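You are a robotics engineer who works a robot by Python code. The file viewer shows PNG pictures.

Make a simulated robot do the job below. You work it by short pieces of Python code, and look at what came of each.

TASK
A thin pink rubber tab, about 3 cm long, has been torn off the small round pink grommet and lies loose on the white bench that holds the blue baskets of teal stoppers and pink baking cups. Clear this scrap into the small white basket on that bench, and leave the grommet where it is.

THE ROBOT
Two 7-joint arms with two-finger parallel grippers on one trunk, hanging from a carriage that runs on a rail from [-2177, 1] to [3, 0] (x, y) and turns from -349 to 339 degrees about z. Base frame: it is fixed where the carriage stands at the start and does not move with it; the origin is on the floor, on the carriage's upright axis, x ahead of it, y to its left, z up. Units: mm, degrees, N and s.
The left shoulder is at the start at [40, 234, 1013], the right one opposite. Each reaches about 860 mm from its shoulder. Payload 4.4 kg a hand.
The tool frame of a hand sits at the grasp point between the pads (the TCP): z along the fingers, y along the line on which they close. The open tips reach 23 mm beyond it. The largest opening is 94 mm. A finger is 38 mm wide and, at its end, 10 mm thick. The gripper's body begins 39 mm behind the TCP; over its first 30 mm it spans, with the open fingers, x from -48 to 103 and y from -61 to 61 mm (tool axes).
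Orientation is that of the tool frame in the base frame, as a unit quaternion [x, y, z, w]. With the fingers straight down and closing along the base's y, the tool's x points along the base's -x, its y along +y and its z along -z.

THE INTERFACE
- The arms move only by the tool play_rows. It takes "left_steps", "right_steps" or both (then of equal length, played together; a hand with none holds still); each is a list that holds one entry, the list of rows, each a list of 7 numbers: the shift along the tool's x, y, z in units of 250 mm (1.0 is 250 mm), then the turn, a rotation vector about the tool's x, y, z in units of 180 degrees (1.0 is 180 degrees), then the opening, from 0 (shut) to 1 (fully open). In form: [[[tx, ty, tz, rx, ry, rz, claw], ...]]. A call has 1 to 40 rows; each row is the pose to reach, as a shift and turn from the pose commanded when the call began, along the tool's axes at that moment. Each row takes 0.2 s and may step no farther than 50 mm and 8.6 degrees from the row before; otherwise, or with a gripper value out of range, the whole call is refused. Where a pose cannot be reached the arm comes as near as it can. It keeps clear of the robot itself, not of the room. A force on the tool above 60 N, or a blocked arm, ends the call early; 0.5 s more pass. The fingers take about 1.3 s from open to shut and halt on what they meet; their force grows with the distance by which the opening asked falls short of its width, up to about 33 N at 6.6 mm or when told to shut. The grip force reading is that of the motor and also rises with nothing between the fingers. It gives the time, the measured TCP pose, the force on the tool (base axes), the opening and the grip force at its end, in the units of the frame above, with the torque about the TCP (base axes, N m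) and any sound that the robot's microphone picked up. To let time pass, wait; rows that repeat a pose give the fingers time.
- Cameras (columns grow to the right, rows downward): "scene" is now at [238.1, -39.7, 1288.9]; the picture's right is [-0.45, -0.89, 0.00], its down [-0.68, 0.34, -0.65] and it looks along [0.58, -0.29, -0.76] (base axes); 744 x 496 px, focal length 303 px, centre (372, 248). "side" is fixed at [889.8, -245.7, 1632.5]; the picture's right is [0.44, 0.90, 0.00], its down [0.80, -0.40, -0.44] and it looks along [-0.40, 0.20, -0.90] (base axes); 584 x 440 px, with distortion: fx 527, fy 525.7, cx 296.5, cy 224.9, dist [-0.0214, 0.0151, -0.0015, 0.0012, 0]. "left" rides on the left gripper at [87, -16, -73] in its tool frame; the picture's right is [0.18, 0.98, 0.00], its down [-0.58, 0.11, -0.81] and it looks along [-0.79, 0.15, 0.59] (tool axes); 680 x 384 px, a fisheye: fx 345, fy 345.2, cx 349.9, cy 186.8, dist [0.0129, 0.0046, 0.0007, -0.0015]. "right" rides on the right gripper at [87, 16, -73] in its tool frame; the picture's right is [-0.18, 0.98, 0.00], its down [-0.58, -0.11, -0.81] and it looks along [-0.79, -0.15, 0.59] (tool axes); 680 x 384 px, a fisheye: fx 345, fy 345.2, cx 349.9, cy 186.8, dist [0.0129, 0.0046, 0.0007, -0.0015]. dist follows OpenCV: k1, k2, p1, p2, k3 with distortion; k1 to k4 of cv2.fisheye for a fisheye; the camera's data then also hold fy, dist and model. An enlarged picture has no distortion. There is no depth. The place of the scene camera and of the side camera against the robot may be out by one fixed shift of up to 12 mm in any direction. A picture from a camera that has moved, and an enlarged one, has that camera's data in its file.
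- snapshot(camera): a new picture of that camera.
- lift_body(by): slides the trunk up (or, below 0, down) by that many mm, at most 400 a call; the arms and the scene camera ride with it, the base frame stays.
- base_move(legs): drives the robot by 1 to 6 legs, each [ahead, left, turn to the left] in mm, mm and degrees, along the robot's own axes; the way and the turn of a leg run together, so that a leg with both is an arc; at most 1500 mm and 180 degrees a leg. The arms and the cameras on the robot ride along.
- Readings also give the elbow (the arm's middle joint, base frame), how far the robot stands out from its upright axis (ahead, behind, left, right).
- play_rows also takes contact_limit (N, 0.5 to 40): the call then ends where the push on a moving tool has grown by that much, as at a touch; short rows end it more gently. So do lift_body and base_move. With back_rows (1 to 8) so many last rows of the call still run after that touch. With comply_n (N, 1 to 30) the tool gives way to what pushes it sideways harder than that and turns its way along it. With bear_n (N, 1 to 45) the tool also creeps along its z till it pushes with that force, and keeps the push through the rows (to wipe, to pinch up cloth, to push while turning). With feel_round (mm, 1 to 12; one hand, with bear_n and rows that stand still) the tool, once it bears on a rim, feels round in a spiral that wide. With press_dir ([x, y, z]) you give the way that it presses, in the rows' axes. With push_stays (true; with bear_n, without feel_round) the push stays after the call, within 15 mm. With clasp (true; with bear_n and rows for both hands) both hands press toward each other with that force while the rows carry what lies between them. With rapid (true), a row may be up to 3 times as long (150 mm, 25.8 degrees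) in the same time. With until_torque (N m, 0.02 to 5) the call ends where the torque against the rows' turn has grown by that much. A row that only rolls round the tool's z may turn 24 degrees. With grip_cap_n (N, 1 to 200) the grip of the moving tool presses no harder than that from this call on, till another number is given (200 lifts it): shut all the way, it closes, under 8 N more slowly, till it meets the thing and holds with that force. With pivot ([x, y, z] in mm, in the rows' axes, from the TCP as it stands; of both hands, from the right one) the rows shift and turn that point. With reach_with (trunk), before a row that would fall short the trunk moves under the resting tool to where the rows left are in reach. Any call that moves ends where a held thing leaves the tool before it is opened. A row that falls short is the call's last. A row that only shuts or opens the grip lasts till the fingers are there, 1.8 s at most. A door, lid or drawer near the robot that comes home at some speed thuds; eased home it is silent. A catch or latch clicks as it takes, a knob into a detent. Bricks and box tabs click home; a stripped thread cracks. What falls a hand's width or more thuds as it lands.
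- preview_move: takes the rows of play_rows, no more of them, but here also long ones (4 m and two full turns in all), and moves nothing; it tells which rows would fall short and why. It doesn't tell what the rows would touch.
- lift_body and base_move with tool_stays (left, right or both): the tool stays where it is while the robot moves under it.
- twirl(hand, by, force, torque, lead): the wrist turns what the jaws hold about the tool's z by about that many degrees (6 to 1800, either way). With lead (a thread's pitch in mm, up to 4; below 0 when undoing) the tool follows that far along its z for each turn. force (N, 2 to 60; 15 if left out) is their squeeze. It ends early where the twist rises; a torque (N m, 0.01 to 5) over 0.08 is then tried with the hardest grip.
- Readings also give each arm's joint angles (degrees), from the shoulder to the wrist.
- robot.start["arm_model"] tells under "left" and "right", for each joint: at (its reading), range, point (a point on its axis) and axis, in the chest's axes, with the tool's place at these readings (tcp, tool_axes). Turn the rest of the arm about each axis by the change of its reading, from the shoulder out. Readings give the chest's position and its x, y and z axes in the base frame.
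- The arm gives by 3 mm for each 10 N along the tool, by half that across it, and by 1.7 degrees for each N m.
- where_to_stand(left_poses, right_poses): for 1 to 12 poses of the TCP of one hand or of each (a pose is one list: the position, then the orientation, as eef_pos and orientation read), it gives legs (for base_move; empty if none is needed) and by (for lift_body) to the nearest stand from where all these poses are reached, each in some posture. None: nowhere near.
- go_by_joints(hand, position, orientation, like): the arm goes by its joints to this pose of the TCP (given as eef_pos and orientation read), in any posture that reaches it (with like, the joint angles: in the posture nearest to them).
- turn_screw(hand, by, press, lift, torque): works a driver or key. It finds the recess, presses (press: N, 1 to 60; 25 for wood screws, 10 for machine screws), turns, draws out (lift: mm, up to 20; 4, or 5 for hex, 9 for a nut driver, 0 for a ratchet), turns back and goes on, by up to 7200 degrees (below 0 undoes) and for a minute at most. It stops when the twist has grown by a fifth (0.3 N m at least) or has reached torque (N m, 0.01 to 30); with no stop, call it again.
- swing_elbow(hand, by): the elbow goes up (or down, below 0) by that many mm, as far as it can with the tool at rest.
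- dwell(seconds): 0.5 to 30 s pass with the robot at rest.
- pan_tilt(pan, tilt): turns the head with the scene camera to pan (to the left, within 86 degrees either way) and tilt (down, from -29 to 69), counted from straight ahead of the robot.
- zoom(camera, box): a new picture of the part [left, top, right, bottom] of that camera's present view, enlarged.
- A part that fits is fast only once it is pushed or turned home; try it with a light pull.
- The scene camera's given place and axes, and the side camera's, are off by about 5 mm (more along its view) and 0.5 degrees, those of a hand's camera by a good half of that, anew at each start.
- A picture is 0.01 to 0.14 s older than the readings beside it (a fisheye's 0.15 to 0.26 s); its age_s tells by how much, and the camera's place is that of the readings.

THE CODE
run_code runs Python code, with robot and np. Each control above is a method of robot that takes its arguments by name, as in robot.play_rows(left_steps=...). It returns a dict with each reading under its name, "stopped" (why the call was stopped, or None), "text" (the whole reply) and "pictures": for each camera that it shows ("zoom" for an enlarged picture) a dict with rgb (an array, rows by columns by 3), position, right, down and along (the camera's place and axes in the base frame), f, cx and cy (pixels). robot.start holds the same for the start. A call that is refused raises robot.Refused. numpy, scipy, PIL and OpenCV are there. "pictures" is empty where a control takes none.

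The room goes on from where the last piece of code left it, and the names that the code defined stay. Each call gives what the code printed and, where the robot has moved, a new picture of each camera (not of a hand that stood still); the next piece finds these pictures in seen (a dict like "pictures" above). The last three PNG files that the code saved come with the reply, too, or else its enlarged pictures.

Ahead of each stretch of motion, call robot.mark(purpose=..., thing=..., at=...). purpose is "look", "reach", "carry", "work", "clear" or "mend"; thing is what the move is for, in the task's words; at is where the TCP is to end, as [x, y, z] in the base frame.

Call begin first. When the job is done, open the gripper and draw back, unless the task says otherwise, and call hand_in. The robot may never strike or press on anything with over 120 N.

Request:
begin()

```text
The code runs in /workdir/runs/start0.
t: 0.0
left_eef_pos: [430.0, 129.1, 1044.3]
left_orientation: [0.0, 1.0, 0.001, -0.001]
left_force: [0.0, 0.3, 0.5]
left_ft_torque: [0.03, 0.02, 0.01]
left_width: 93.8
left_gripper_force: 0.1
left_joint angles: [95.9, 33.0, -63.8, 111.4, 106.7, -115.2, 83.4]
left_elbow: [366.9, 415.5, 1060.1]
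right_eef_pos: [486.8, -375.1, 1085.0]
right_orientation: [0.0, 1.0, -0.001, 0.0]
right_force: [1.0, -0.2, -0.2]
right_ft_torque: [0.02, 0.02, -0.02]
right_width: 94.0
right_gripper_force: 0.1
right_joint angles: [112.5, 58.6, -82.8, 94.2, 104.7, -115.2, 39.6]
right_elbow: [241.8, -538.2, 1099.6]
trunk travel left (down, up): [-150.0, 620.0]
robot x, y, heading: [-1.8, -0.2, 0.0]
stands out: [542.0, 94.0, 491.0, 611.0]
chest position: [0.6, 0.0, 1012.3]
chest axes: [[1.0, 0.0, 0.0], [0.0, 1.0, 0.0], [0.0, 0.0, 1.0]]
head pan, tilt: [-27.0, 49.4]
at 0 s; pictures: scene, right, left, side
```

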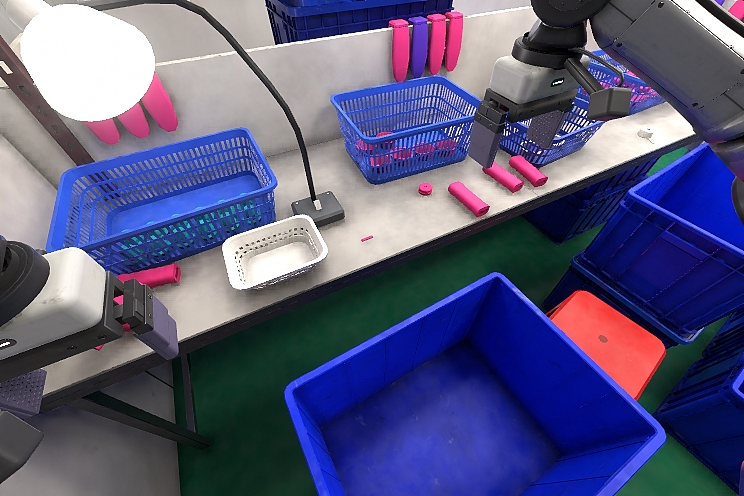

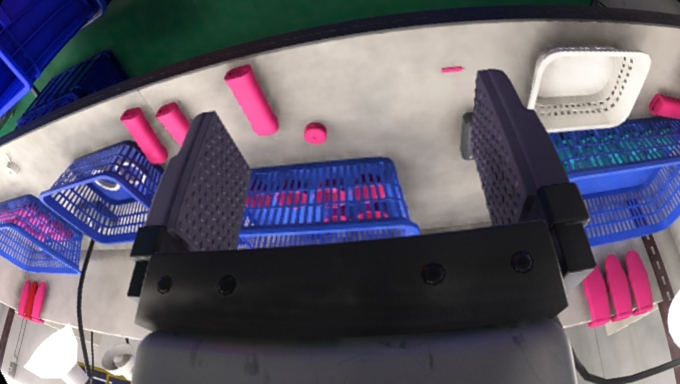

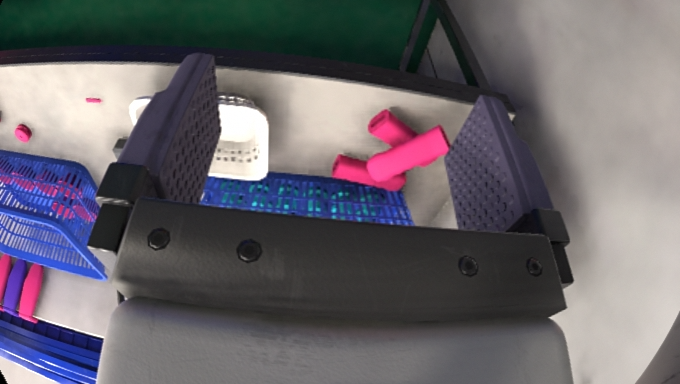

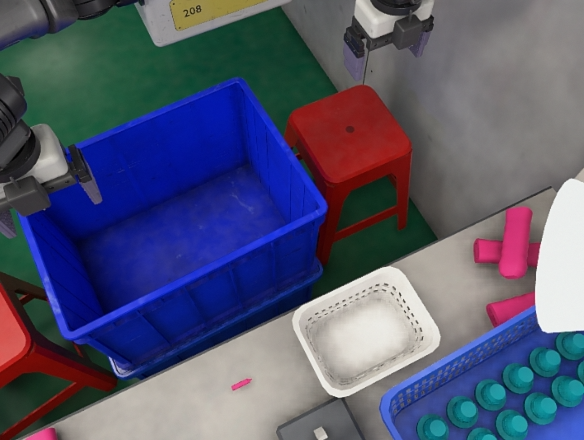

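```python
import PIL.Image as I
S=robot.start
print(S.keys())
for k,p in S['pictures'].items():
    print(k,{a:b for a,b in p.items() if a!='rgb'})
z1=robot.zoom(camera='scene',box=[337,218,397,258])
z2=robot.zoom(camera='side',box=[202,354,282,414])
z3=robot.zoom(camera='right',box=[412,45,492,95])
for z in (z1,z2,z3):
    print(z['text']); print({a:b for a,b in z['pictures']['zoom'].items() if a!='rgb'}, z['pictures']['zoom']['rgb'].shape)
```

```text
dict_keys(['stopped', 'text', 't', 'left_eef_pos', 'left_orientation', 'left_force', 'left_ft_torque', 'left_width', 'left_gripper_force', 'left_joint angles', 'left_elbow', 'right_eef_pos', 'right_orientation', 'right_force', 'right_ft_torque', 'right_width', 'right_gripper_force', 'right_joint angles', 'right_elbow', 'trunk travel left (down, up)', 'robot x, y, heading', 'stands out', 'chest position', 'chest axes', 'head pan, tilt', 'pictures', 'arm_model'])
scene {'position': array([ 238.1,  -39.7, 1288.9]), 'right': array([-0.4532, -0.8914,  0.    ]), 'down': array([-0.6768,  0.3441, -0.6508]), 'along': array([ 0.5802, -0.295 , -0.7592]), 'f': 302.8, 'cx': 372.0, 'cy': 248.0, 'age_s': 0.036}
right {'position': array([ 398.2, -360.4, 1158.6]), 'right': array([ 0.1824,  0.9832, -0.0012]), 'down': array([ 0.5817, -0.1069,  0.8064]), 'along': array([ 0.7927, -0.1478, -0.5914]), 'f': 345.0, 'cx': 349.9, 'cy': 186.8, 'fy': 345.2, 'dist': array([ 0.0129,  0.0046,  0.0007, -0.0015]), 'model': 'fisheye', 'age_s': 0.181}
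left {'position': array([ 340.9,  113.4, 1118.4]), 'right': array([-0.1844,  0.9828,  0.0011]), 'down': array([0.5826, 0.1084, 0.8055]), 'along': array([ 0.7916,  0.1492, -0.5926]), 'f': 345.0, 'cx': 349.9, 'cy': 186.8, 'fy': 345.2, 'dist': array([ 0.0129,  0.0046,  0.0007, -0.0015]), 'model': 'fisheye', 'age_s': 0.208}
side {'position': array([ 889.8, -245.7, 1632.5]), 'right': array([0.4422, 0.8969, 0.    ]), 'down': array([ 0.8042, -0.3965, -0.4429]), 'along': array([-0.3972,  0.1958, -0.8966]), 'f': 527.0, 'cx': 296.5, 'cy': 224.9, 'fy': 525.7, 'dist': array([-0.0214,  0.0151, -0.0015,  0.0012,  0.    ]), 'model': 'radial', 'age_s': 0.118}
12.40 times; it has an f, cx and cy of its own
{'position': array([ 238.1,  -39.7, 1288.9]), 'right': array([-0.4532, -0.8914,  0.    ]), 'down': array([-0.6768,  0.3441, -0.6508]), 'along': array([ 0.5802, -0.295 , -0.7592]), 'f': 3755.2, 'cx': 434.0, 'cy': 372.0, 'age_s': 0.036} (496, 744, 3)
7.26 times; it has an f, cx and cy of its own
{'position': array([ 889.8, -245.7, 1632.5]), 'right': array([0.4422, 0.8969, 0.    ]), 'down': array([ 0.8042, -0.3965, -0.4429]), 'along': array([-0.3972,  0.1958, -0.8966]), 'f': 3825.5, 'cx': 689.6, 'cy': -941.0, 'age_s': 0.118} (443, 584, 3)
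7.13 times; it has an f, cx and cy of its own
{'position': array([ 398.2, -360.4, 1158.6]), 'right': array([ 0.1824,  0.9832, -0.0012]), 'down': array([ 0.5817, -0.1069,  0.8064]), 'along': array([ 0.7927, -0.1478, -0.5914]), 'f': 2458.8, 'cx': -458.2, 'cy': 1245.6, 'age_s': 0.181} (680, 680, 3)
at 0 s; pictures: 002_zoom.png, 003_zoom.png, 004_zoom.png
```

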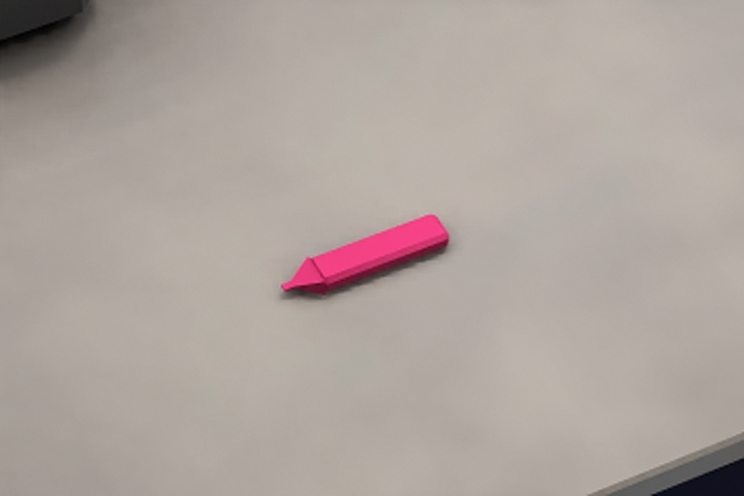

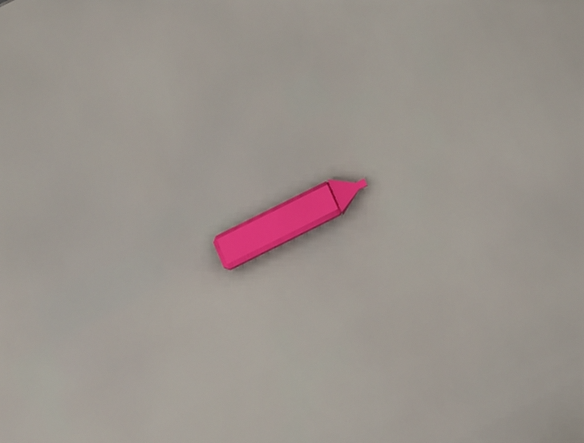

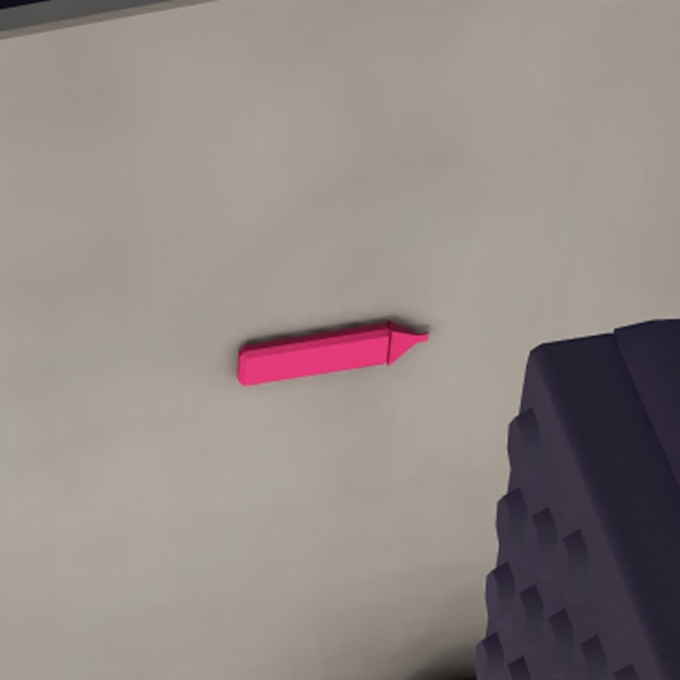

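```python
import cv2
def ray(p,u,v):
    if p.get('model')=='fisheye':
        K=np.array([[p['f'],0,p['cx']],[0,p['fy'],p['cy']],[0,0,1]])
        x,y=cv2.fisheye.undistortPoints(np.array([[[u,v]]],float),K,np.array(p['dist']))[0,0]
    elif p.get('model')=='radial':
        K=np.array([[p['f'],0,p['cx']],[0,p['fy'],p['cy']],[0,0,1]])
        x,y=cv2.undistortPoints(np.array([[[u,v]]],float),K,np.array(p['dist']))[0,0]
    else:
        x,y=(u-p['cx'])/p['f'],(v-p['cy'])/p['f']
    d=x*p['right']+y*p['down']+p['along']
    return np.array(p['position']),d/np.linalg.norm(d)
def tri(rays):
    A=np.zeros((3,3));b=np.zeros(3)
    for o,d in rays:
        M=np.eye(3)-np.outer(d,d);A+=M;b+=M@o
    X=np.linalg.solve(A,b)
    return X,[round(float(np.linalg.norm((np.eye(3)-np.outer(d,d))@(X-o))),1) for o,d in rays]
def onz(r,z):
    o,d=r; return o+d*(z-o[2])/d[2]
z4=robot.zoom(camera='left',box=[63,80,123,120])
P1,P2,P3,P4=[z['pictures']['zoom'] for z in (z1,z2,z3,z4)]
def cen(p):
    a=p['rgb'].astype(int); m=(a[...,0]-a[...,1]>70)
    n,l,st,c=cv2.connectedComponentsWithStats(m.astype(np.uint8))
    i=1+np.argmax(st[1:,4]); return c[i]
rs=[ray(p,*cen(p)) for p in (P1,P2,P3,P4)]
print([cen(p) for p in (P1,P2,P3,P4)])
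print(tri(rs)); print(tri(rs[2:])); print(tri(rs[:2]))
tip=[ray(P1,283,288),ray(P2,366,183),ray(P3,428,337)]
end=[ray(P1,441,227),ray(P2,221,254),ray(P3,241,367)]
print(tri(tip),tri(end))
robot.zoom(camera='scene',box=[205,180,365,300])
robot.zoom(camera='side',box=[265,255,455,440])
```

```text
[array([369.82327273, 254.27181818]), array([284.59654339, 221.4952611 ]), array([324.03207127, 353.67245731]), array([374.58834547, 359.44973985])]
(array([ 710.96463669, -262.88879787,  720.17233736]), [3.3, 2.2, 4.6, 2.7])
(array([ 708.44507694, -261.21793143,  724.5690094 ]), [3.1, 3.1])
(array([ 711.72344109, -264.29554144,  714.88283986]), [1.2, 1.2])
(array([ 712.11923055, -242.22117705,  719.54881637]), [4.4, 1.4, 4.0]) (array([ 712.11477713, -278.62596945,  719.9324131 ]), [4.2, 1.3, 3.9])
at 0 s; pictures: 005_zoom.png, 006_zoom.png, 007_zoom.png
```

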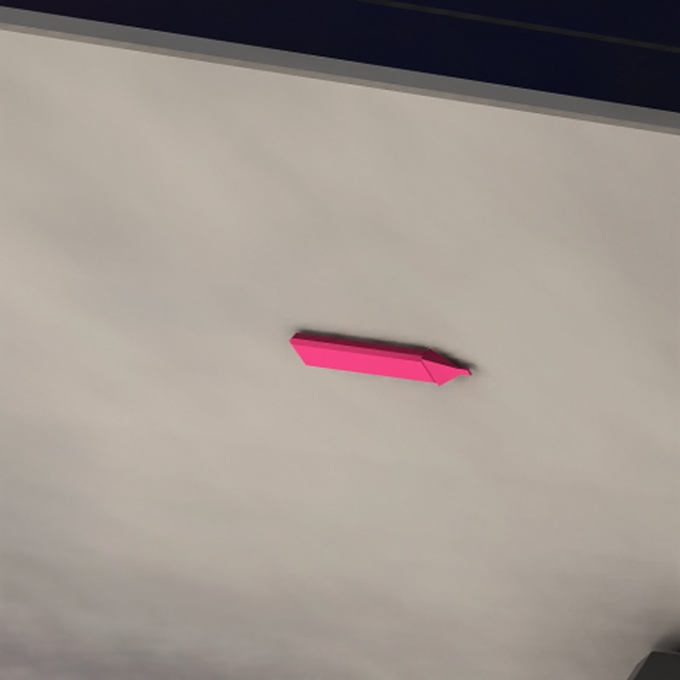

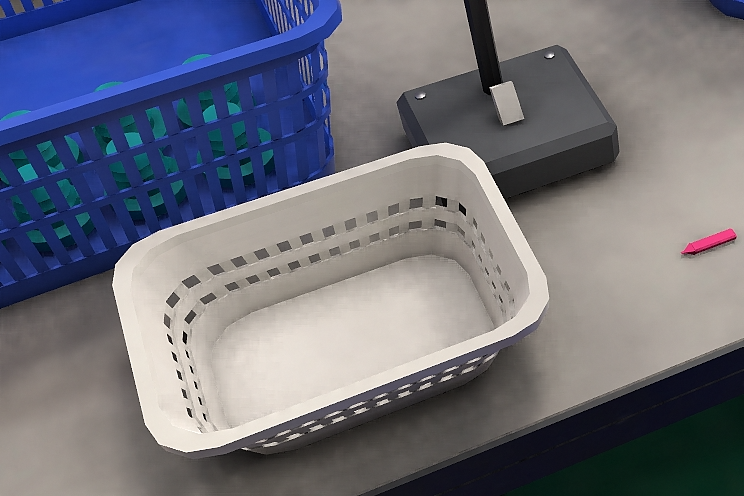

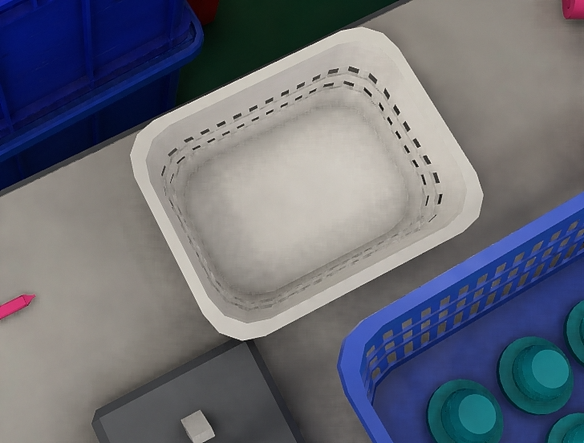

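```python
B1=robot.zoom(camera='scene',box=[205,180,365,300])['pictures']['zoom']
B2=robot.zoom(camera='side',box=[265,255,455,440])['pictures']['zoom']
pairs={'near-right':((545,318),(133,142)),'far-right':((462,146),(230,339)),'far-left':((119,256),(482,208)),'near-left':((172,452),(368,27)),
 'switch':((507,103),(197,425)),'lampbase near right':((617,128),(95,412))}
for k,(a,b) in pairs.items(): print(k,tri([ray(B1,*a),ray(B2,*b)]))
sc=S['pictures']['scene'];sd=S['pictures']['side']
for uv in [(360,496),(744,341)]: print('edge',onz(ray(B1,*uv),717))
for uv in [(399,97),(560,45),(617,128)]: print('lampbase',onz(ray(B1,*uv),740))
print('grommet',tri([ray(sc,425,188),ray(S['pictures']['right'],315,133),ray(S['pictures']['left'],23,132)]))
for uv in [(313,198),(305,160),(297,128),(270,85),(235,42),(200,12),(160,0),(90,65)]:
    o,d=ray(sc,*uv); print(uv,[np.round(o+d*(x-o[0])/d[0]) for x in (650,750,830)])
for uv in [(537,270),(545,330),(570,180)]:
    print(uv,[np.round(onz(ray(sd,*uv),z)) for z in (1100,1200,1300)])
print(S['arm_model']['right'])
robot.zoom(camera='scene',box=[0,0,372,248])
robot.zoom(camera='scene',box=[430,0,744,210])
robot.zoom(camera='side',box=[0,80,180,260])
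```

```text
near-right (array([ 656.66971775, -139.05612208,  770.69967366]), [1.9, 1.9])
far-right (array([ 805.01198448, -141.94006179,  769.91845269]), [3.5, 3.5])
far-left (array([806.00381003,  56.24112362, 770.49088183]), [2.6, 2.6])
near-left (array([656.69260917,  53.41214518, 775.69943886]), [2.0, 2.0])
switch (array([ 842.13451645, -183.9522651 ,  758.28604206]), [2.4, 2.4])
lampbase near right (array([ 803.72722965, -241.12296906,  744.2483494 ]), [3.5, 3.5])
edge [631.13682152 -20.84568199 717.        ]
edge [ 631.25278864 -247.63902661  717.        ]
lampbase [ 900.08175291 -129.66819106  740.        ]
lampbase [ 902.17767734 -244.70411794  740.        ]
lampbase [ 807.09236905 -246.04328432  740.        ]
grommet (array([ 799.58963319, -498.29145497,  731.02829272]), [0.8, 3.5, 3.9])
(313, 198) [array([ 650., -134.,  945.]), array([ 750., -157.,  861.]), array([ 830., -175.,  794.])]
(305, 160) [array([ 650., -133., 1021.]), array([ 750., -155.,  956.]), array([ 830., -173.,  904.])]
(297, 128) [array([ 650., -130., 1074.]), array([ 750., -152., 1022.]), array([ 830., -169.,  980.])]
(270, 85) [array([ 650., -107., 1135.]), array([ 750., -124., 1098.]), array([ 830., -137., 1068.])]
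(235, 42) [array([ 650.,  -81., 1184.]), array([ 750.,  -91., 1159.]), array([ 830.,  -99., 1139.])]
(200, 12) [array([ 650.,  -57., 1213.]), array([ 750.,  -61., 1194.]), array([ 830.,  -64., 1180.])]
(160, 0) [array([ 650.,  -26., 1225.]), array([ 750.,  -23., 1209.]), array([ 830.,  -20., 1197.])]
(90, 65) [array([ 650.,   56., 1182.]), array([ 750.,   79., 1156.]), array([ 830.,   98., 1135.])]
(537, 270) [array([ 818.,   80., 1100.]), array([ 832.,   19., 1200.]), array([ 845.,  -42., 1300.])]
(545, 330) [array([ 876.,   46., 1100.]), array([ 878.,   -9., 1200.]), array([ 881.,  -63., 1300.])]
(570, 180) [array([ 744.,  186., 1100.]), array([ 771.,  105., 1200.]), array([ 799.,   24., 1300.])]
{'at': [112.52, 58.64, -82.78, 94.16, 104.71, -115.17, 39.56], 'range': [[-66.0, 170.0], [-23.0, 147.0], [-147.0, 147.0], [2.0, 144.0], [-164.0, 164.0], [-115.0, 115.0], [-172.0, 172.0]], 'point': [[40.0, -161.4, 0.0], [40.0, -234.3, 0.0], [94.0, -330.3, 22.4], [243.0, -538.0, 88.5], [332.3, -503.4, 139.9], [486.7, -375.7, 234.0], [486.7, -375.7, 179.0]], 'axis': [[0.0, -1.0, 0.0], [0.3831, 0.0, -0.9237], [0.4807, -0.8539, 0.1994], [-0.4792, -0.0654, 0.8753], [0.6976, 0.5769, 0.425], [0.637, -0.7709, 0.0009], [0.0004, -0.0009, -1.0]], 'slides': [False, False, False, False, False, False, False], 'tcp': [486.8, -375.8, 72.0], 'tool_axes': [[-1.0, -0.0001, -0.0004], [-0.0001, 1.0, -0.0009], [0.0004, -0.0009, -1.0]]}
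at 0 s; pictures: 010_zoom.png, 011_zoom.png, 012_zoom.png
```

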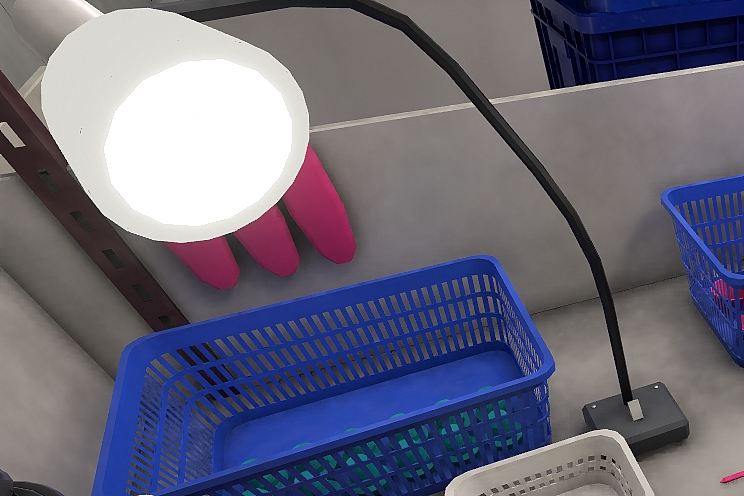

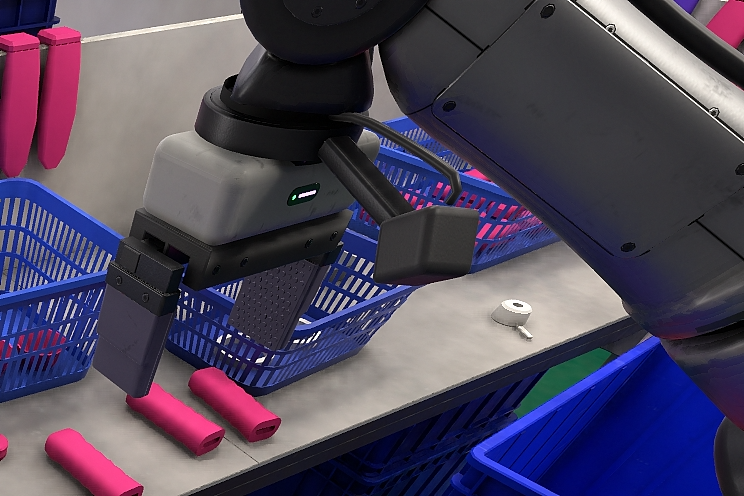

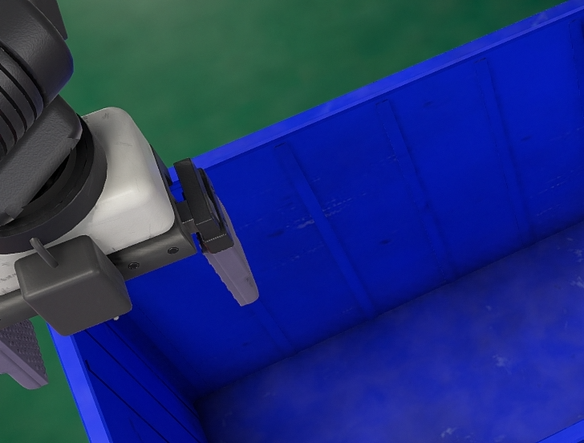

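```python
from scipy.spatial.transform import Rotation as Ro, Slerp
def rows_from(p0,R0,poses):
    out=[]
    for p,R,c in poses:
        t=R0.inv().apply(np.array(p)-p0)/250
        r=(R0.inv()*R).as_rotvec()/np.pi
        out.append([*map(float,t),*map(float,r),float(c)])
    return [out]
def ease(n):
    s=np.arange(1,n+1)/n
    return (1-np.cos(np.pi*s))/2
def bez(pts,s):
    pts=[np.array(p,float) for p in pts]
    while len(pts)>1: pts=[a*(1-s)+b*s for a,b in zip(pts[:-1],pts[1:])]
    return pts[0]
def path(pts,Ra,Rb,ca,cb,n):
    sl=Slerp([0,1],Ro.concatenate([Ra,Rb]))
    return [(bez(pts,s),sl(min(1,s)),ca+(cb-ca)*s) for s in ease(n)]
def steps(p0,R0,poses):
    ps=[p0]+[a[0] for a in poses];Rs=[R0]+[a[1] for a in poses]
    return max(np.linalg.norm(a-b) for a,b in zip(ps[1:],ps[:-1])),max(np.degrees((a.inv()*b).magnitude()) for a,b in zip(Rs[1:],Rs[:-1]))
p0=np.array(S['right_eef_pos']);R0=Ro.from_quat(S['right_orientation'])
Rg=Ro.from_matrix(np.array([[0,-1,0],[-1,0,0],[0,0,-1]],float).T)
pre=np.array([710,-264,795.])
A=path([p0,[650,-295,1040],[710,-264,900],pre],R0,Rg,1,0.36,19)
print(steps(p0,R0,A))
print(robot.preview_move(right_steps=rows_from(p0,R0,A+[([710,-264,765],Rg,.36),([710,-264,738],Rg,.36)]))['text'])
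for lean in (0,8,15):
    Rr=Ro.from_euler('y',-lean,degrees=True)*Rg
    ex=[([710,-264,738],Rg,.36),([710,-264,820],Rg,.36),([715,-160,840],Rr,.36),([725,-55,820],Rr,.36),([725,-55,752],Rr,.36)]
    print(lean,Rr.apply([0,0,1]),robot.preview_move(right_steps=rows_from(p0,R0,A+ex))['text'])
```

```text
(np.float64(33.930347332758735), np.float64(7.4321458239531495))
every row is in reach
0 [ 0.  0. -1.] right hand would fall short: row 23, 24 (row 23: the arm is stretched; short by 15.0 mm and 0.0 degrees; no clear posture reaches the last pose from here; it does with the tool turned by [0.0, -30.0, 0.0] degrees about the base axes; with reach_with the robot looks for a place from which the rows are in reach)
8 [ 0.1391731   0.         -0.99026807] every row is in reach
15 [ 0.25881905  0.         -0.96592583] every row is in reach
at 0 s; pictures: scene, side
```

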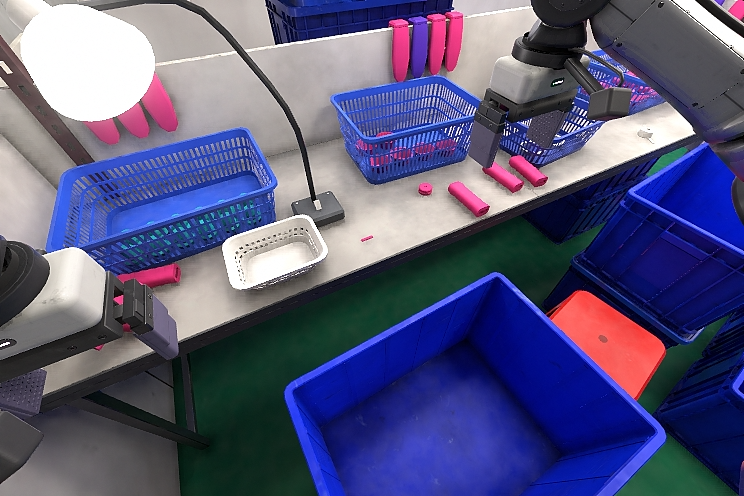

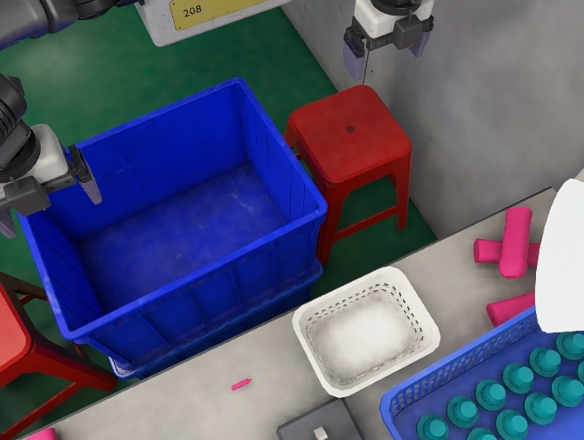

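```python
pre=np.array([710,-264,780.])
A=path([p0,[640,-300,1030],[710,-264,890],pre],R0,Rg,1,0.36,19)
print(steps(p0,R0,A))
robot.mark(purpose='reach',thing='thin pink rubber tab',at=[710,-264,741])
r=robot.play_rows(right_steps=rows_from(p0,R0,A))
print(r['text'])
```

```text
(np.float64(34.944065202690865), np.float64(7.4321458239531495))
t: 4.2
left_eef_pos: [430.0, 129.1, 1044.4]
left_orientation: [0.0, 1.0, 0.001, -0.001]
left_force: [-0.7, 0.0, 0.0]
left_ft_torque: [0.0, -0.03, 0.0]
left_width: 93.8
left_gripper_force: 0.0
left_joint angles: [96.0, 33.0, -63.7, 111.4, 106.8, -115.2, 83.4]
left_elbow: [365.9, 415.8, 1059.9]
right_eef_pos: [710.2, -263.3, 779.6]
right_orientation: [-0.706, 0.709, 0.001, 0.0]
right_force: [0.0, -0.1, -0.4]
right_ft_torque: [-0.03, 0.0, -0.02]
right_width: 35.0
right_gripper_force: 0.1
right_joint angles: [86.9, 22.2, -98.6, 42.8, 95.3, -81.4, -69.4]
right_elbow: [397.5, -347.4, 989.6]
right joints allow a turn about the tool's z of: [240.0, -100.0]
trunk travel left (down, up): [-150.0, 620.0]
robot x, y, heading: [-1.8, -0.2, 0.0]
stands out: [760.0, 94.0, 491.0, 417.0]
chest position: [-0.7, -0.1, 1012.3]
chest axes: [[1.0, 0.0, 0.0], [0.0, 1.0, 0.0], [0.0, 0.0, 1.0]]
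head pan, tilt: [-27.0, 49.4]
at 4 s; pictures: scene, right, side
```

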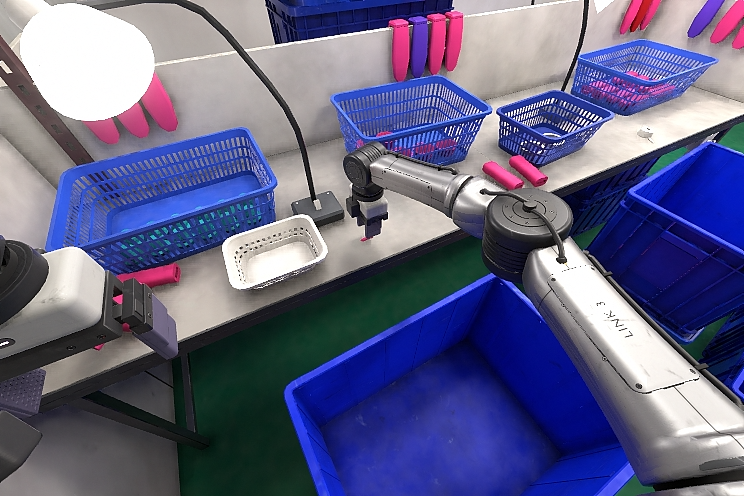

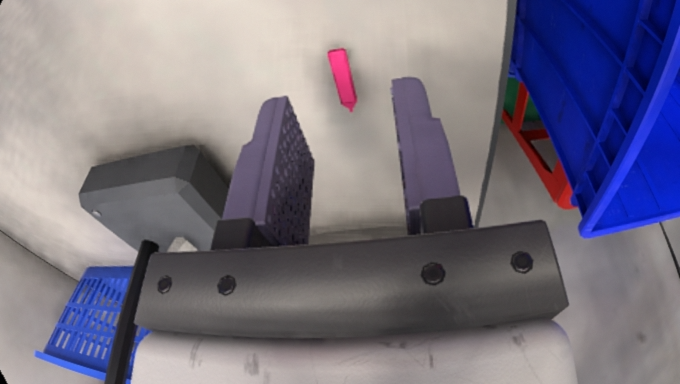

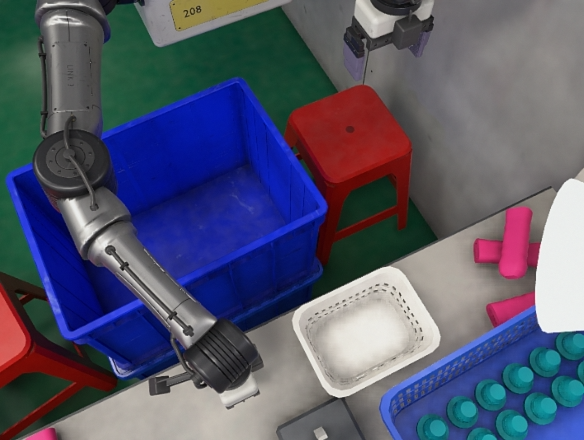

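```python
Z=robot.zoom(camera='right',box=[255,25,435,135])['pictures']['zoom']
c=cen(Z);print(c)
r5=ray(Z,*c)
print(tri([r5,rs[2]]),tri([r5,rs[2],rs[3]]),tri([r5]+rs))
a=Z['rgb'].astype(int); m=(a[...,0]-a[...,1]>70)
vs,us=np.nonzero(m)
for z in (718,722,726):
    Q=np.array([onz(ray(Z,u,v),z) for u,v in zip(us[::5],vs[::5])])
    w,V=np.linalg.eigh(np.cov(Q[:,:2].T))
    print(z,Q.min(0),Q.max(0),Q.mean(0),V[:,1])
```

```text
[333.99011603 345.23492336]
(array([ 713.39419131, -260.19734707,  722.38052179]), [0.4, 0.4]) (array([ 710.93091668, -261.59289503,  722.9948718 ]), [2.1, 2.3, 4.2]) (array([ 711.20585142, -262.34416886,  721.11168023]), [2.9, 4.1, 2.2, 3.7, 3.4])
718 [ 709.56463833 -273.2067324   718.        ] [ 718.14569676 -234.506306    718.        ] [ 713.80532381 -257.059556    718.        ] [0.00129684 0.99999916]
722 [ 709.07341834 -275.52340941  722.        ] [ 717.40153473 -237.96374723  722.        ] [ 713.18910203 -259.85219989  722.        ] [0.00129684 0.99999916]
726 [ 708.58219834 -277.84008642  726.        ] [ 716.65737271 -241.42118847  726.        ] [ 712.57288025 -262.64484378  726.        ] [0.00129684 0.99999916]
at 4 s; pictures: 020_zoom.png
```

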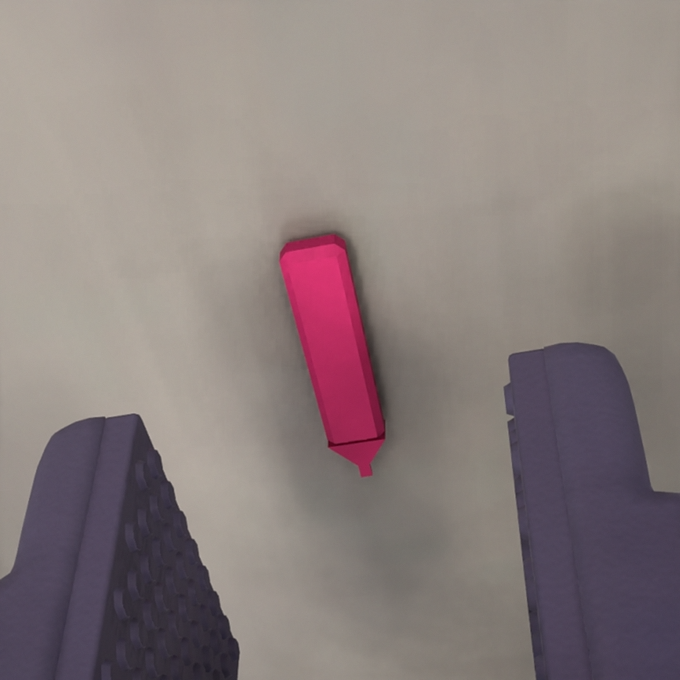

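```python
for z in (756.6,758,760):
    print(onz(ray(Z,137,414),z),onz(ray(Z,510,354),z))
print(Z['position'])
```

```text
[ 729.09636265 -280.17511959  756.6       ] [ 691.39589071 -280.22366793  756.6       ]
[ 728.57447895 -281.20781612  758.        ] [ 691.41757715 -281.25566448  758.        ]
[ 727.8289308  -282.68309687  760.        ] [ 691.44855778 -282.72994526  760.        ]
[ 692.9 -351.8  853.7]
at 4 s; pictures: none, as the robot has not moved
```

```python
pc=pre.copy()
D=[([711.6,-262,772],Rg,.36),([713,-260.6,762],Rg,.36),([713,-260.5,753],Rg,.36),([713,-260.5,749],Rg,.36)]+[([713,-260.5,z],Rg,.36) for z in np.arange(747,736.9,-1.25)]
r=robot.play_rows(right_steps=rows_from(pc,Rg,D),contact_limit=3)
print(r['text'])
Z=robot.zoom(camera='right',box=[255,45,435,175])['pictures']['zoom']
```

```text
t: 7.4
left_eef_pos: [430.0, 129.1, 1044.3]
left_orientation: [0.0, 1.0, 0.001, -0.001]
left_force: [-0.1, 0.9, -0.5]
left_ft_torque: [0.0, -0.05, -0.03]
left_width: 93.8
left_gripper_force: 0.1
left_joint angles: [96.0, 33.0, -63.7, 111.4, 106.8, -115.2, 83.4]
left_elbow: [365.9, 415.8, 1059.9]
right_eef_pos: [714.2, -261.4, 742.9]
right_orientation: [-0.706, 0.709, 0.001, 0.0]
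right_force: [-1.1, 0.4, -0.2]
right_ft_torque: [0.0, -0.01, -0.01]
right_width: 35.0
right_gripper_force: 0.0
right_joint angles: [83.3, 19.5, -97.8, 37.5, 94.1, -79.0, -71.7]
right_elbow: [399.4, -330.1, 965.6]
right joints allow a turn about the tool's z of: [240.0, -100.0]
trunk travel left (down, up): [-149.0, 621.0]
robot x, y, heading: [-1.8, -0.2, 0.0]
stands out: [763.0, 94.0, 491.0, 399.0]
chest position: [-0.7, -0.2, 1012.3]
chest axes: [[1.0, 0.0, 0.0], [0.0, 1.0, 0.0], [0.0, 0.0, 1.0]]
head pan, tilt: [-27.0, 49.4]
stopped in row 11 (right hand): the force on the tool changed by as much as was asked; the commanded pose now lies on the row's line, as far along as the tool got
at 7 s; pictures: scene, right, side, 022_zoom.png
```

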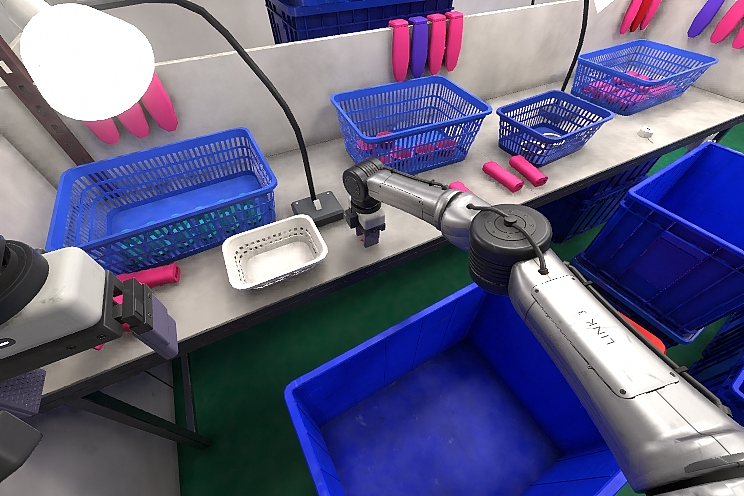

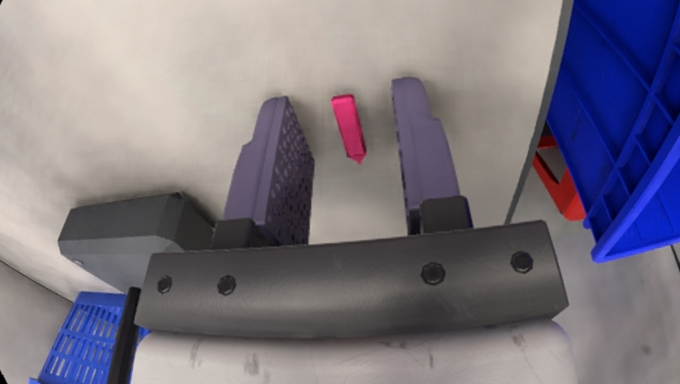

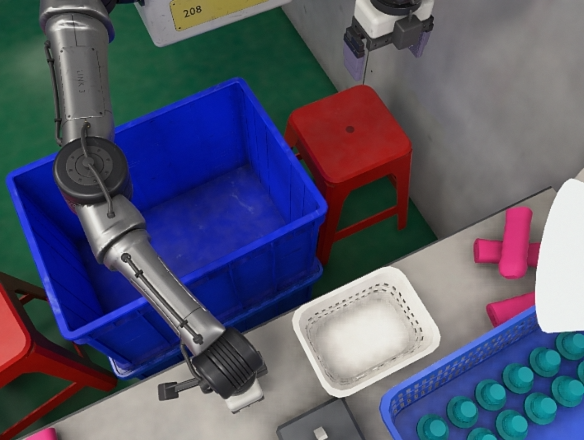

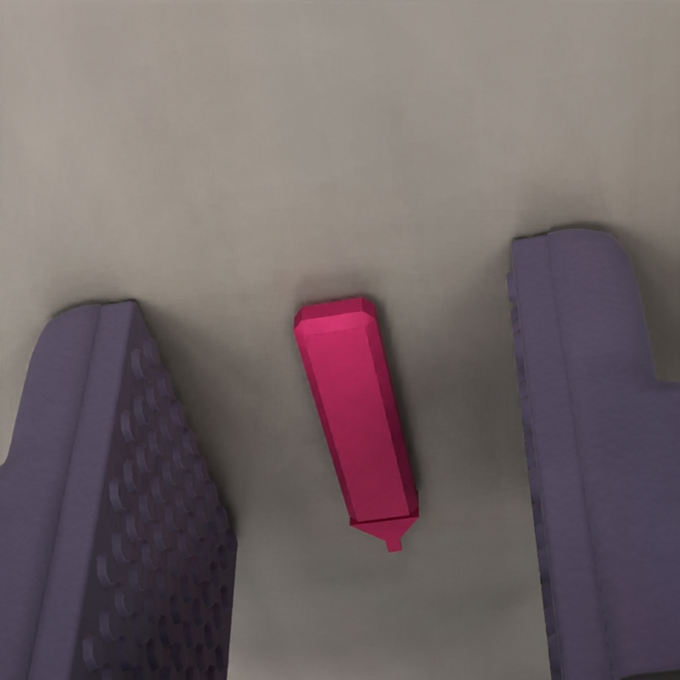

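```python
r=robot.play_rows(right_steps=[[[0,0,0,0,0,0,0.0]]],grip_cap_n=12)
print(r['text'])
Z=robot.zoom(camera='right',box=[255,45,435,175])['pictures']['zoom']
```

```text
t: 9.8
left_eef_pos: [430.0, 129.1, 1044.3]
left_orientation: [0.0, 1.0, 0.001, -0.001]
left_force: [-0.3, 0.3, -0.6]
left_mean force: [-0.07, 0.07, 0.06]
left_ft_torque: [0.03, 0.05, 0.01]
left_width: 93.8
left_gripper_force: 0.0
left_joint angles: [96.0, 33.0, -63.7, 111.4, 106.8, -115.2, 83.4]
left_elbow: [365.9, 415.8, 1059.9]
right_eef_pos: [713.7, -261.4, 742.9]
right_orientation: [0.708, -0.706, -0.001, 0.001]
right_force: [0.1, -0.6, -0.1]
right_mean force: [-0.03, -0.04, 0.27]
right_ft_torque: [0.03, -0.01, 0.01]
right_width: 6.8
right_gripper_force: 27.3
right_joint angles: [83.3, 19.7, -97.7, 37.9, 94.0, -79.0, -71.9]
right_elbow: [398.3, -329.3, 964.2]
right joints allow a turn about the tool's z of: [240.0, -100.0]
trunk travel left (down, up): [-149.0, 621.0]
robot x, y, heading: [-1.8, -0.2, 0.0]
stands out: [762.0, 94.0, 491.0, 400.0]
chest position: [-0.7, -0.1, 1012.3]
chest axes: [[1.0, 0.0, 0.0], [0.0, 1.0, 0.0], [0.0, 0.0, 1.0]]
head pan, tilt: [-27.0, 49.4]
at 10 s; pictures: scene, right, side, 025_zoom.png
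```

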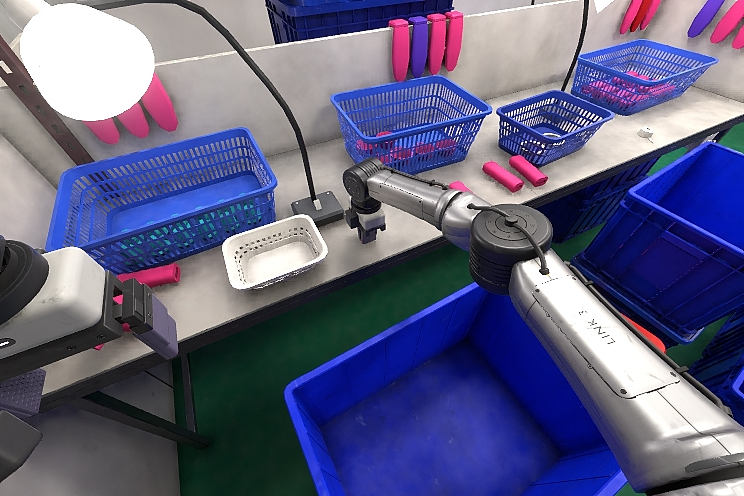

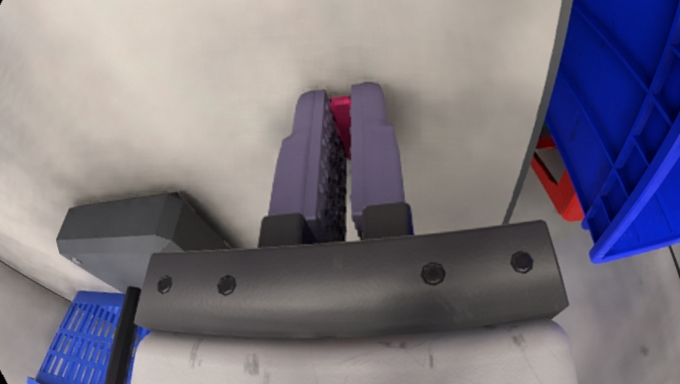

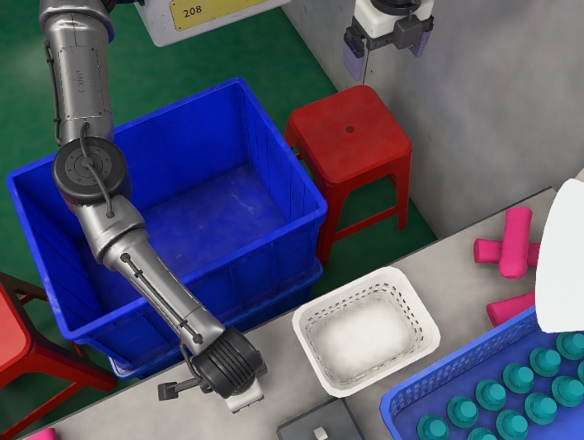

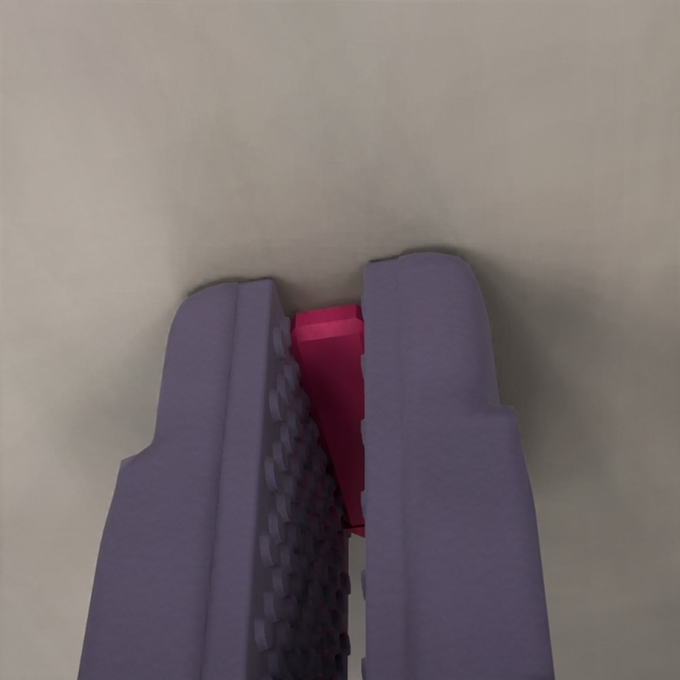

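```python
H=seen['right']; pt=np.array(r['right_eef_pos']); Rt=Ro.from_quat(r['right_orientation'])
for uv in [(153,253),(545,221)]:
    o,d=ray(H,*uv); o=Rt.inv().apply(o-pt); d=Rt.inv().apply(d)
    print([np.round(o+d*(x-o[0])/d[0],1) for x in (15,19,22)])
Rr_=S['pictures']['right'];Ll=S['pictures']['left']
print('far-left',tri([ray(Rr_,622,122),ray(Ll,265,177),ray(B1,119,256),ray(B2,482,208)]))
print('near-left',tri([ray(Rr_,649,54),ray(Ll,262,110),ray(B1,172,452),ray(B2,368,27)]))
off=np.array([713.2,-260.5,722.5])-np.array([711.7,-264.3,714.9])
print('inner rim',[np.round(onz(ray(B2,*uv),771)+off) for uv in [(250,81),(350,273),(178,238),(424,122)]])
print('floor',[np.round(onz(ray(B2,*uv),716)+off) for uv in [(265,130),(335,268),(203,240),(397,160)]])
pc=np.array([713,-260.5,743.])
Rr=Ro.from_euler('y',-9,degrees=True)*Rg
rel=np.array([729,-48,754.])
C=path([pc,[713,-261,850],[712,-235,880],[712,-65,880],[718,-48,835],rel],Rg,Rr,0,0,17)
for p,R,c in C: print(np.round(p))
print(steps(pc,Rg,C))
print(robot.preview_move(right_steps=rows_from(pc,Rg,C))['text'])
```

```text
[array([ 15. , -54.4, -36.4]), array([ 19. , -50.3, -38.5]), array([ 22. , -47.3, -40. ])]
[array([ 15. ,  52.1, -36.6]), array([ 19. ,  50.2, -38.7]), array([ 22. ,  48.8, -40.2])]
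far-left (array([804.10771357,  57.10769654, 773.77798451]), [5.0, 2.4, 4.3, 2.6])
near-left (array([655.43053686,  53.87192009, 775.48515009]), [2.1, 2.9, 2.5, 2.2])
inner rim [array([655., -37., 779.]), array([806., -42., 779.]), array([ 733., -136.,  779.]), array([737.,  59., 779.])]
floor [array([680., -33., 724.]), array([792., -37., 724.]), array([ 732., -113.,  724.]), array([744.,  45., 724.])]
[ 713. -261.  747.]
[ 713. -260.  760.]
[ 713. -259.  779.]
[ 713. -254.  801.]
[ 713. -244.  822.]
[ 713. -227.  840.]
[ 713. -201.  853.]
[ 713. -169.  860.]
[ 714. -135.  859.]
[ 716. -103.  851.]
[718. -79. 837.]
[720. -62. 820.]
[723. -53. 801.]
[725. -49. 782.]
[727. -48. 767.]
[729. -48. 757.]
[729. -48. 754.]
(np.float64(34.214239920089135), np.float64(0.830415235169718))
every row is in reach
at 10 s; pictures: scene, side
```

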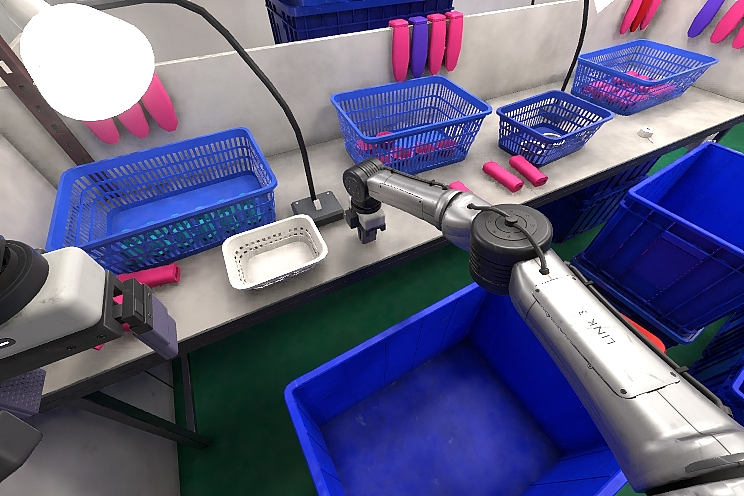

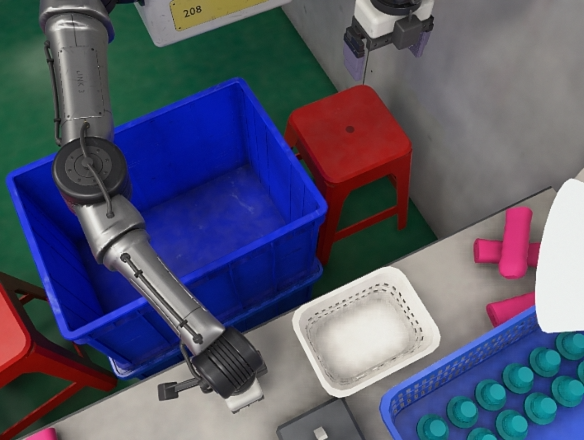

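```python
robot.mark(purpose='carry',thing='thin pink rubber tab into the small white basket',at=[729,-48,754])
r=robot.play_rows(right_steps=rows_from(pc,Rg,C))
print(r['text'])
Z=robot.zoom(camera='right',box=[255,45,435,175])['pictures']['zoom']
robot.zoom(camera='scene',box=[205,180,365,300])
```

```text
t: 13.7
left_eef_pos: [430.0, 129.4, 1044.4]
left_orientation: [0.0, 1.0, 0.001, -0.001]
left_force: [0.0, -0.3, -0.1]
left_ft_torque: [0.0, 0.0, -0.01]
left_width: 93.8
left_gripper_force: 0.1
left_joint angles: [95.5, 33.1, -63.9, 111.8, 106.3, -114.9, 83.4]
left_elbow: [365.6, 416.5, 1062.0]
right_eef_pos: [729.7, -49.9, 753.8]
right_orientation: [-0.704, 0.706, -0.054, 0.056]
right_force: [0.1, 0.1, -0.3]
right_ft_torque: [-0.03, -0.04, 0.0]
right_width: 6.8
right_gripper_force: 27.4
right_joint angles: [82.1, -3.8, -94.6, 25.0, 86.1, -73.2, -59.8]
right_elbow: [405.9, -180.5, 963.6]
right joints allow a turn about the tool's z of: [230.0, -110.0]
trunk travel left (down, up): [-149.0, 621.0]
robot x, y, heading: [-1.8, -0.2, 0.0]
stands out: [771.0, 94.0, 492.0, 295.0]
chest position: [-1.2, -0.1, 1017.1]
chest axes: [[1.0, 0.0, 0.0], [0.0, 1.0, 0.0002], [0.0, -0.0002, 1.0]]
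head pan, tilt: [-26.9, 49.4]
at 14 s; pictures: scene, right, side, 030_zoom.png, 031_zoom.png
```

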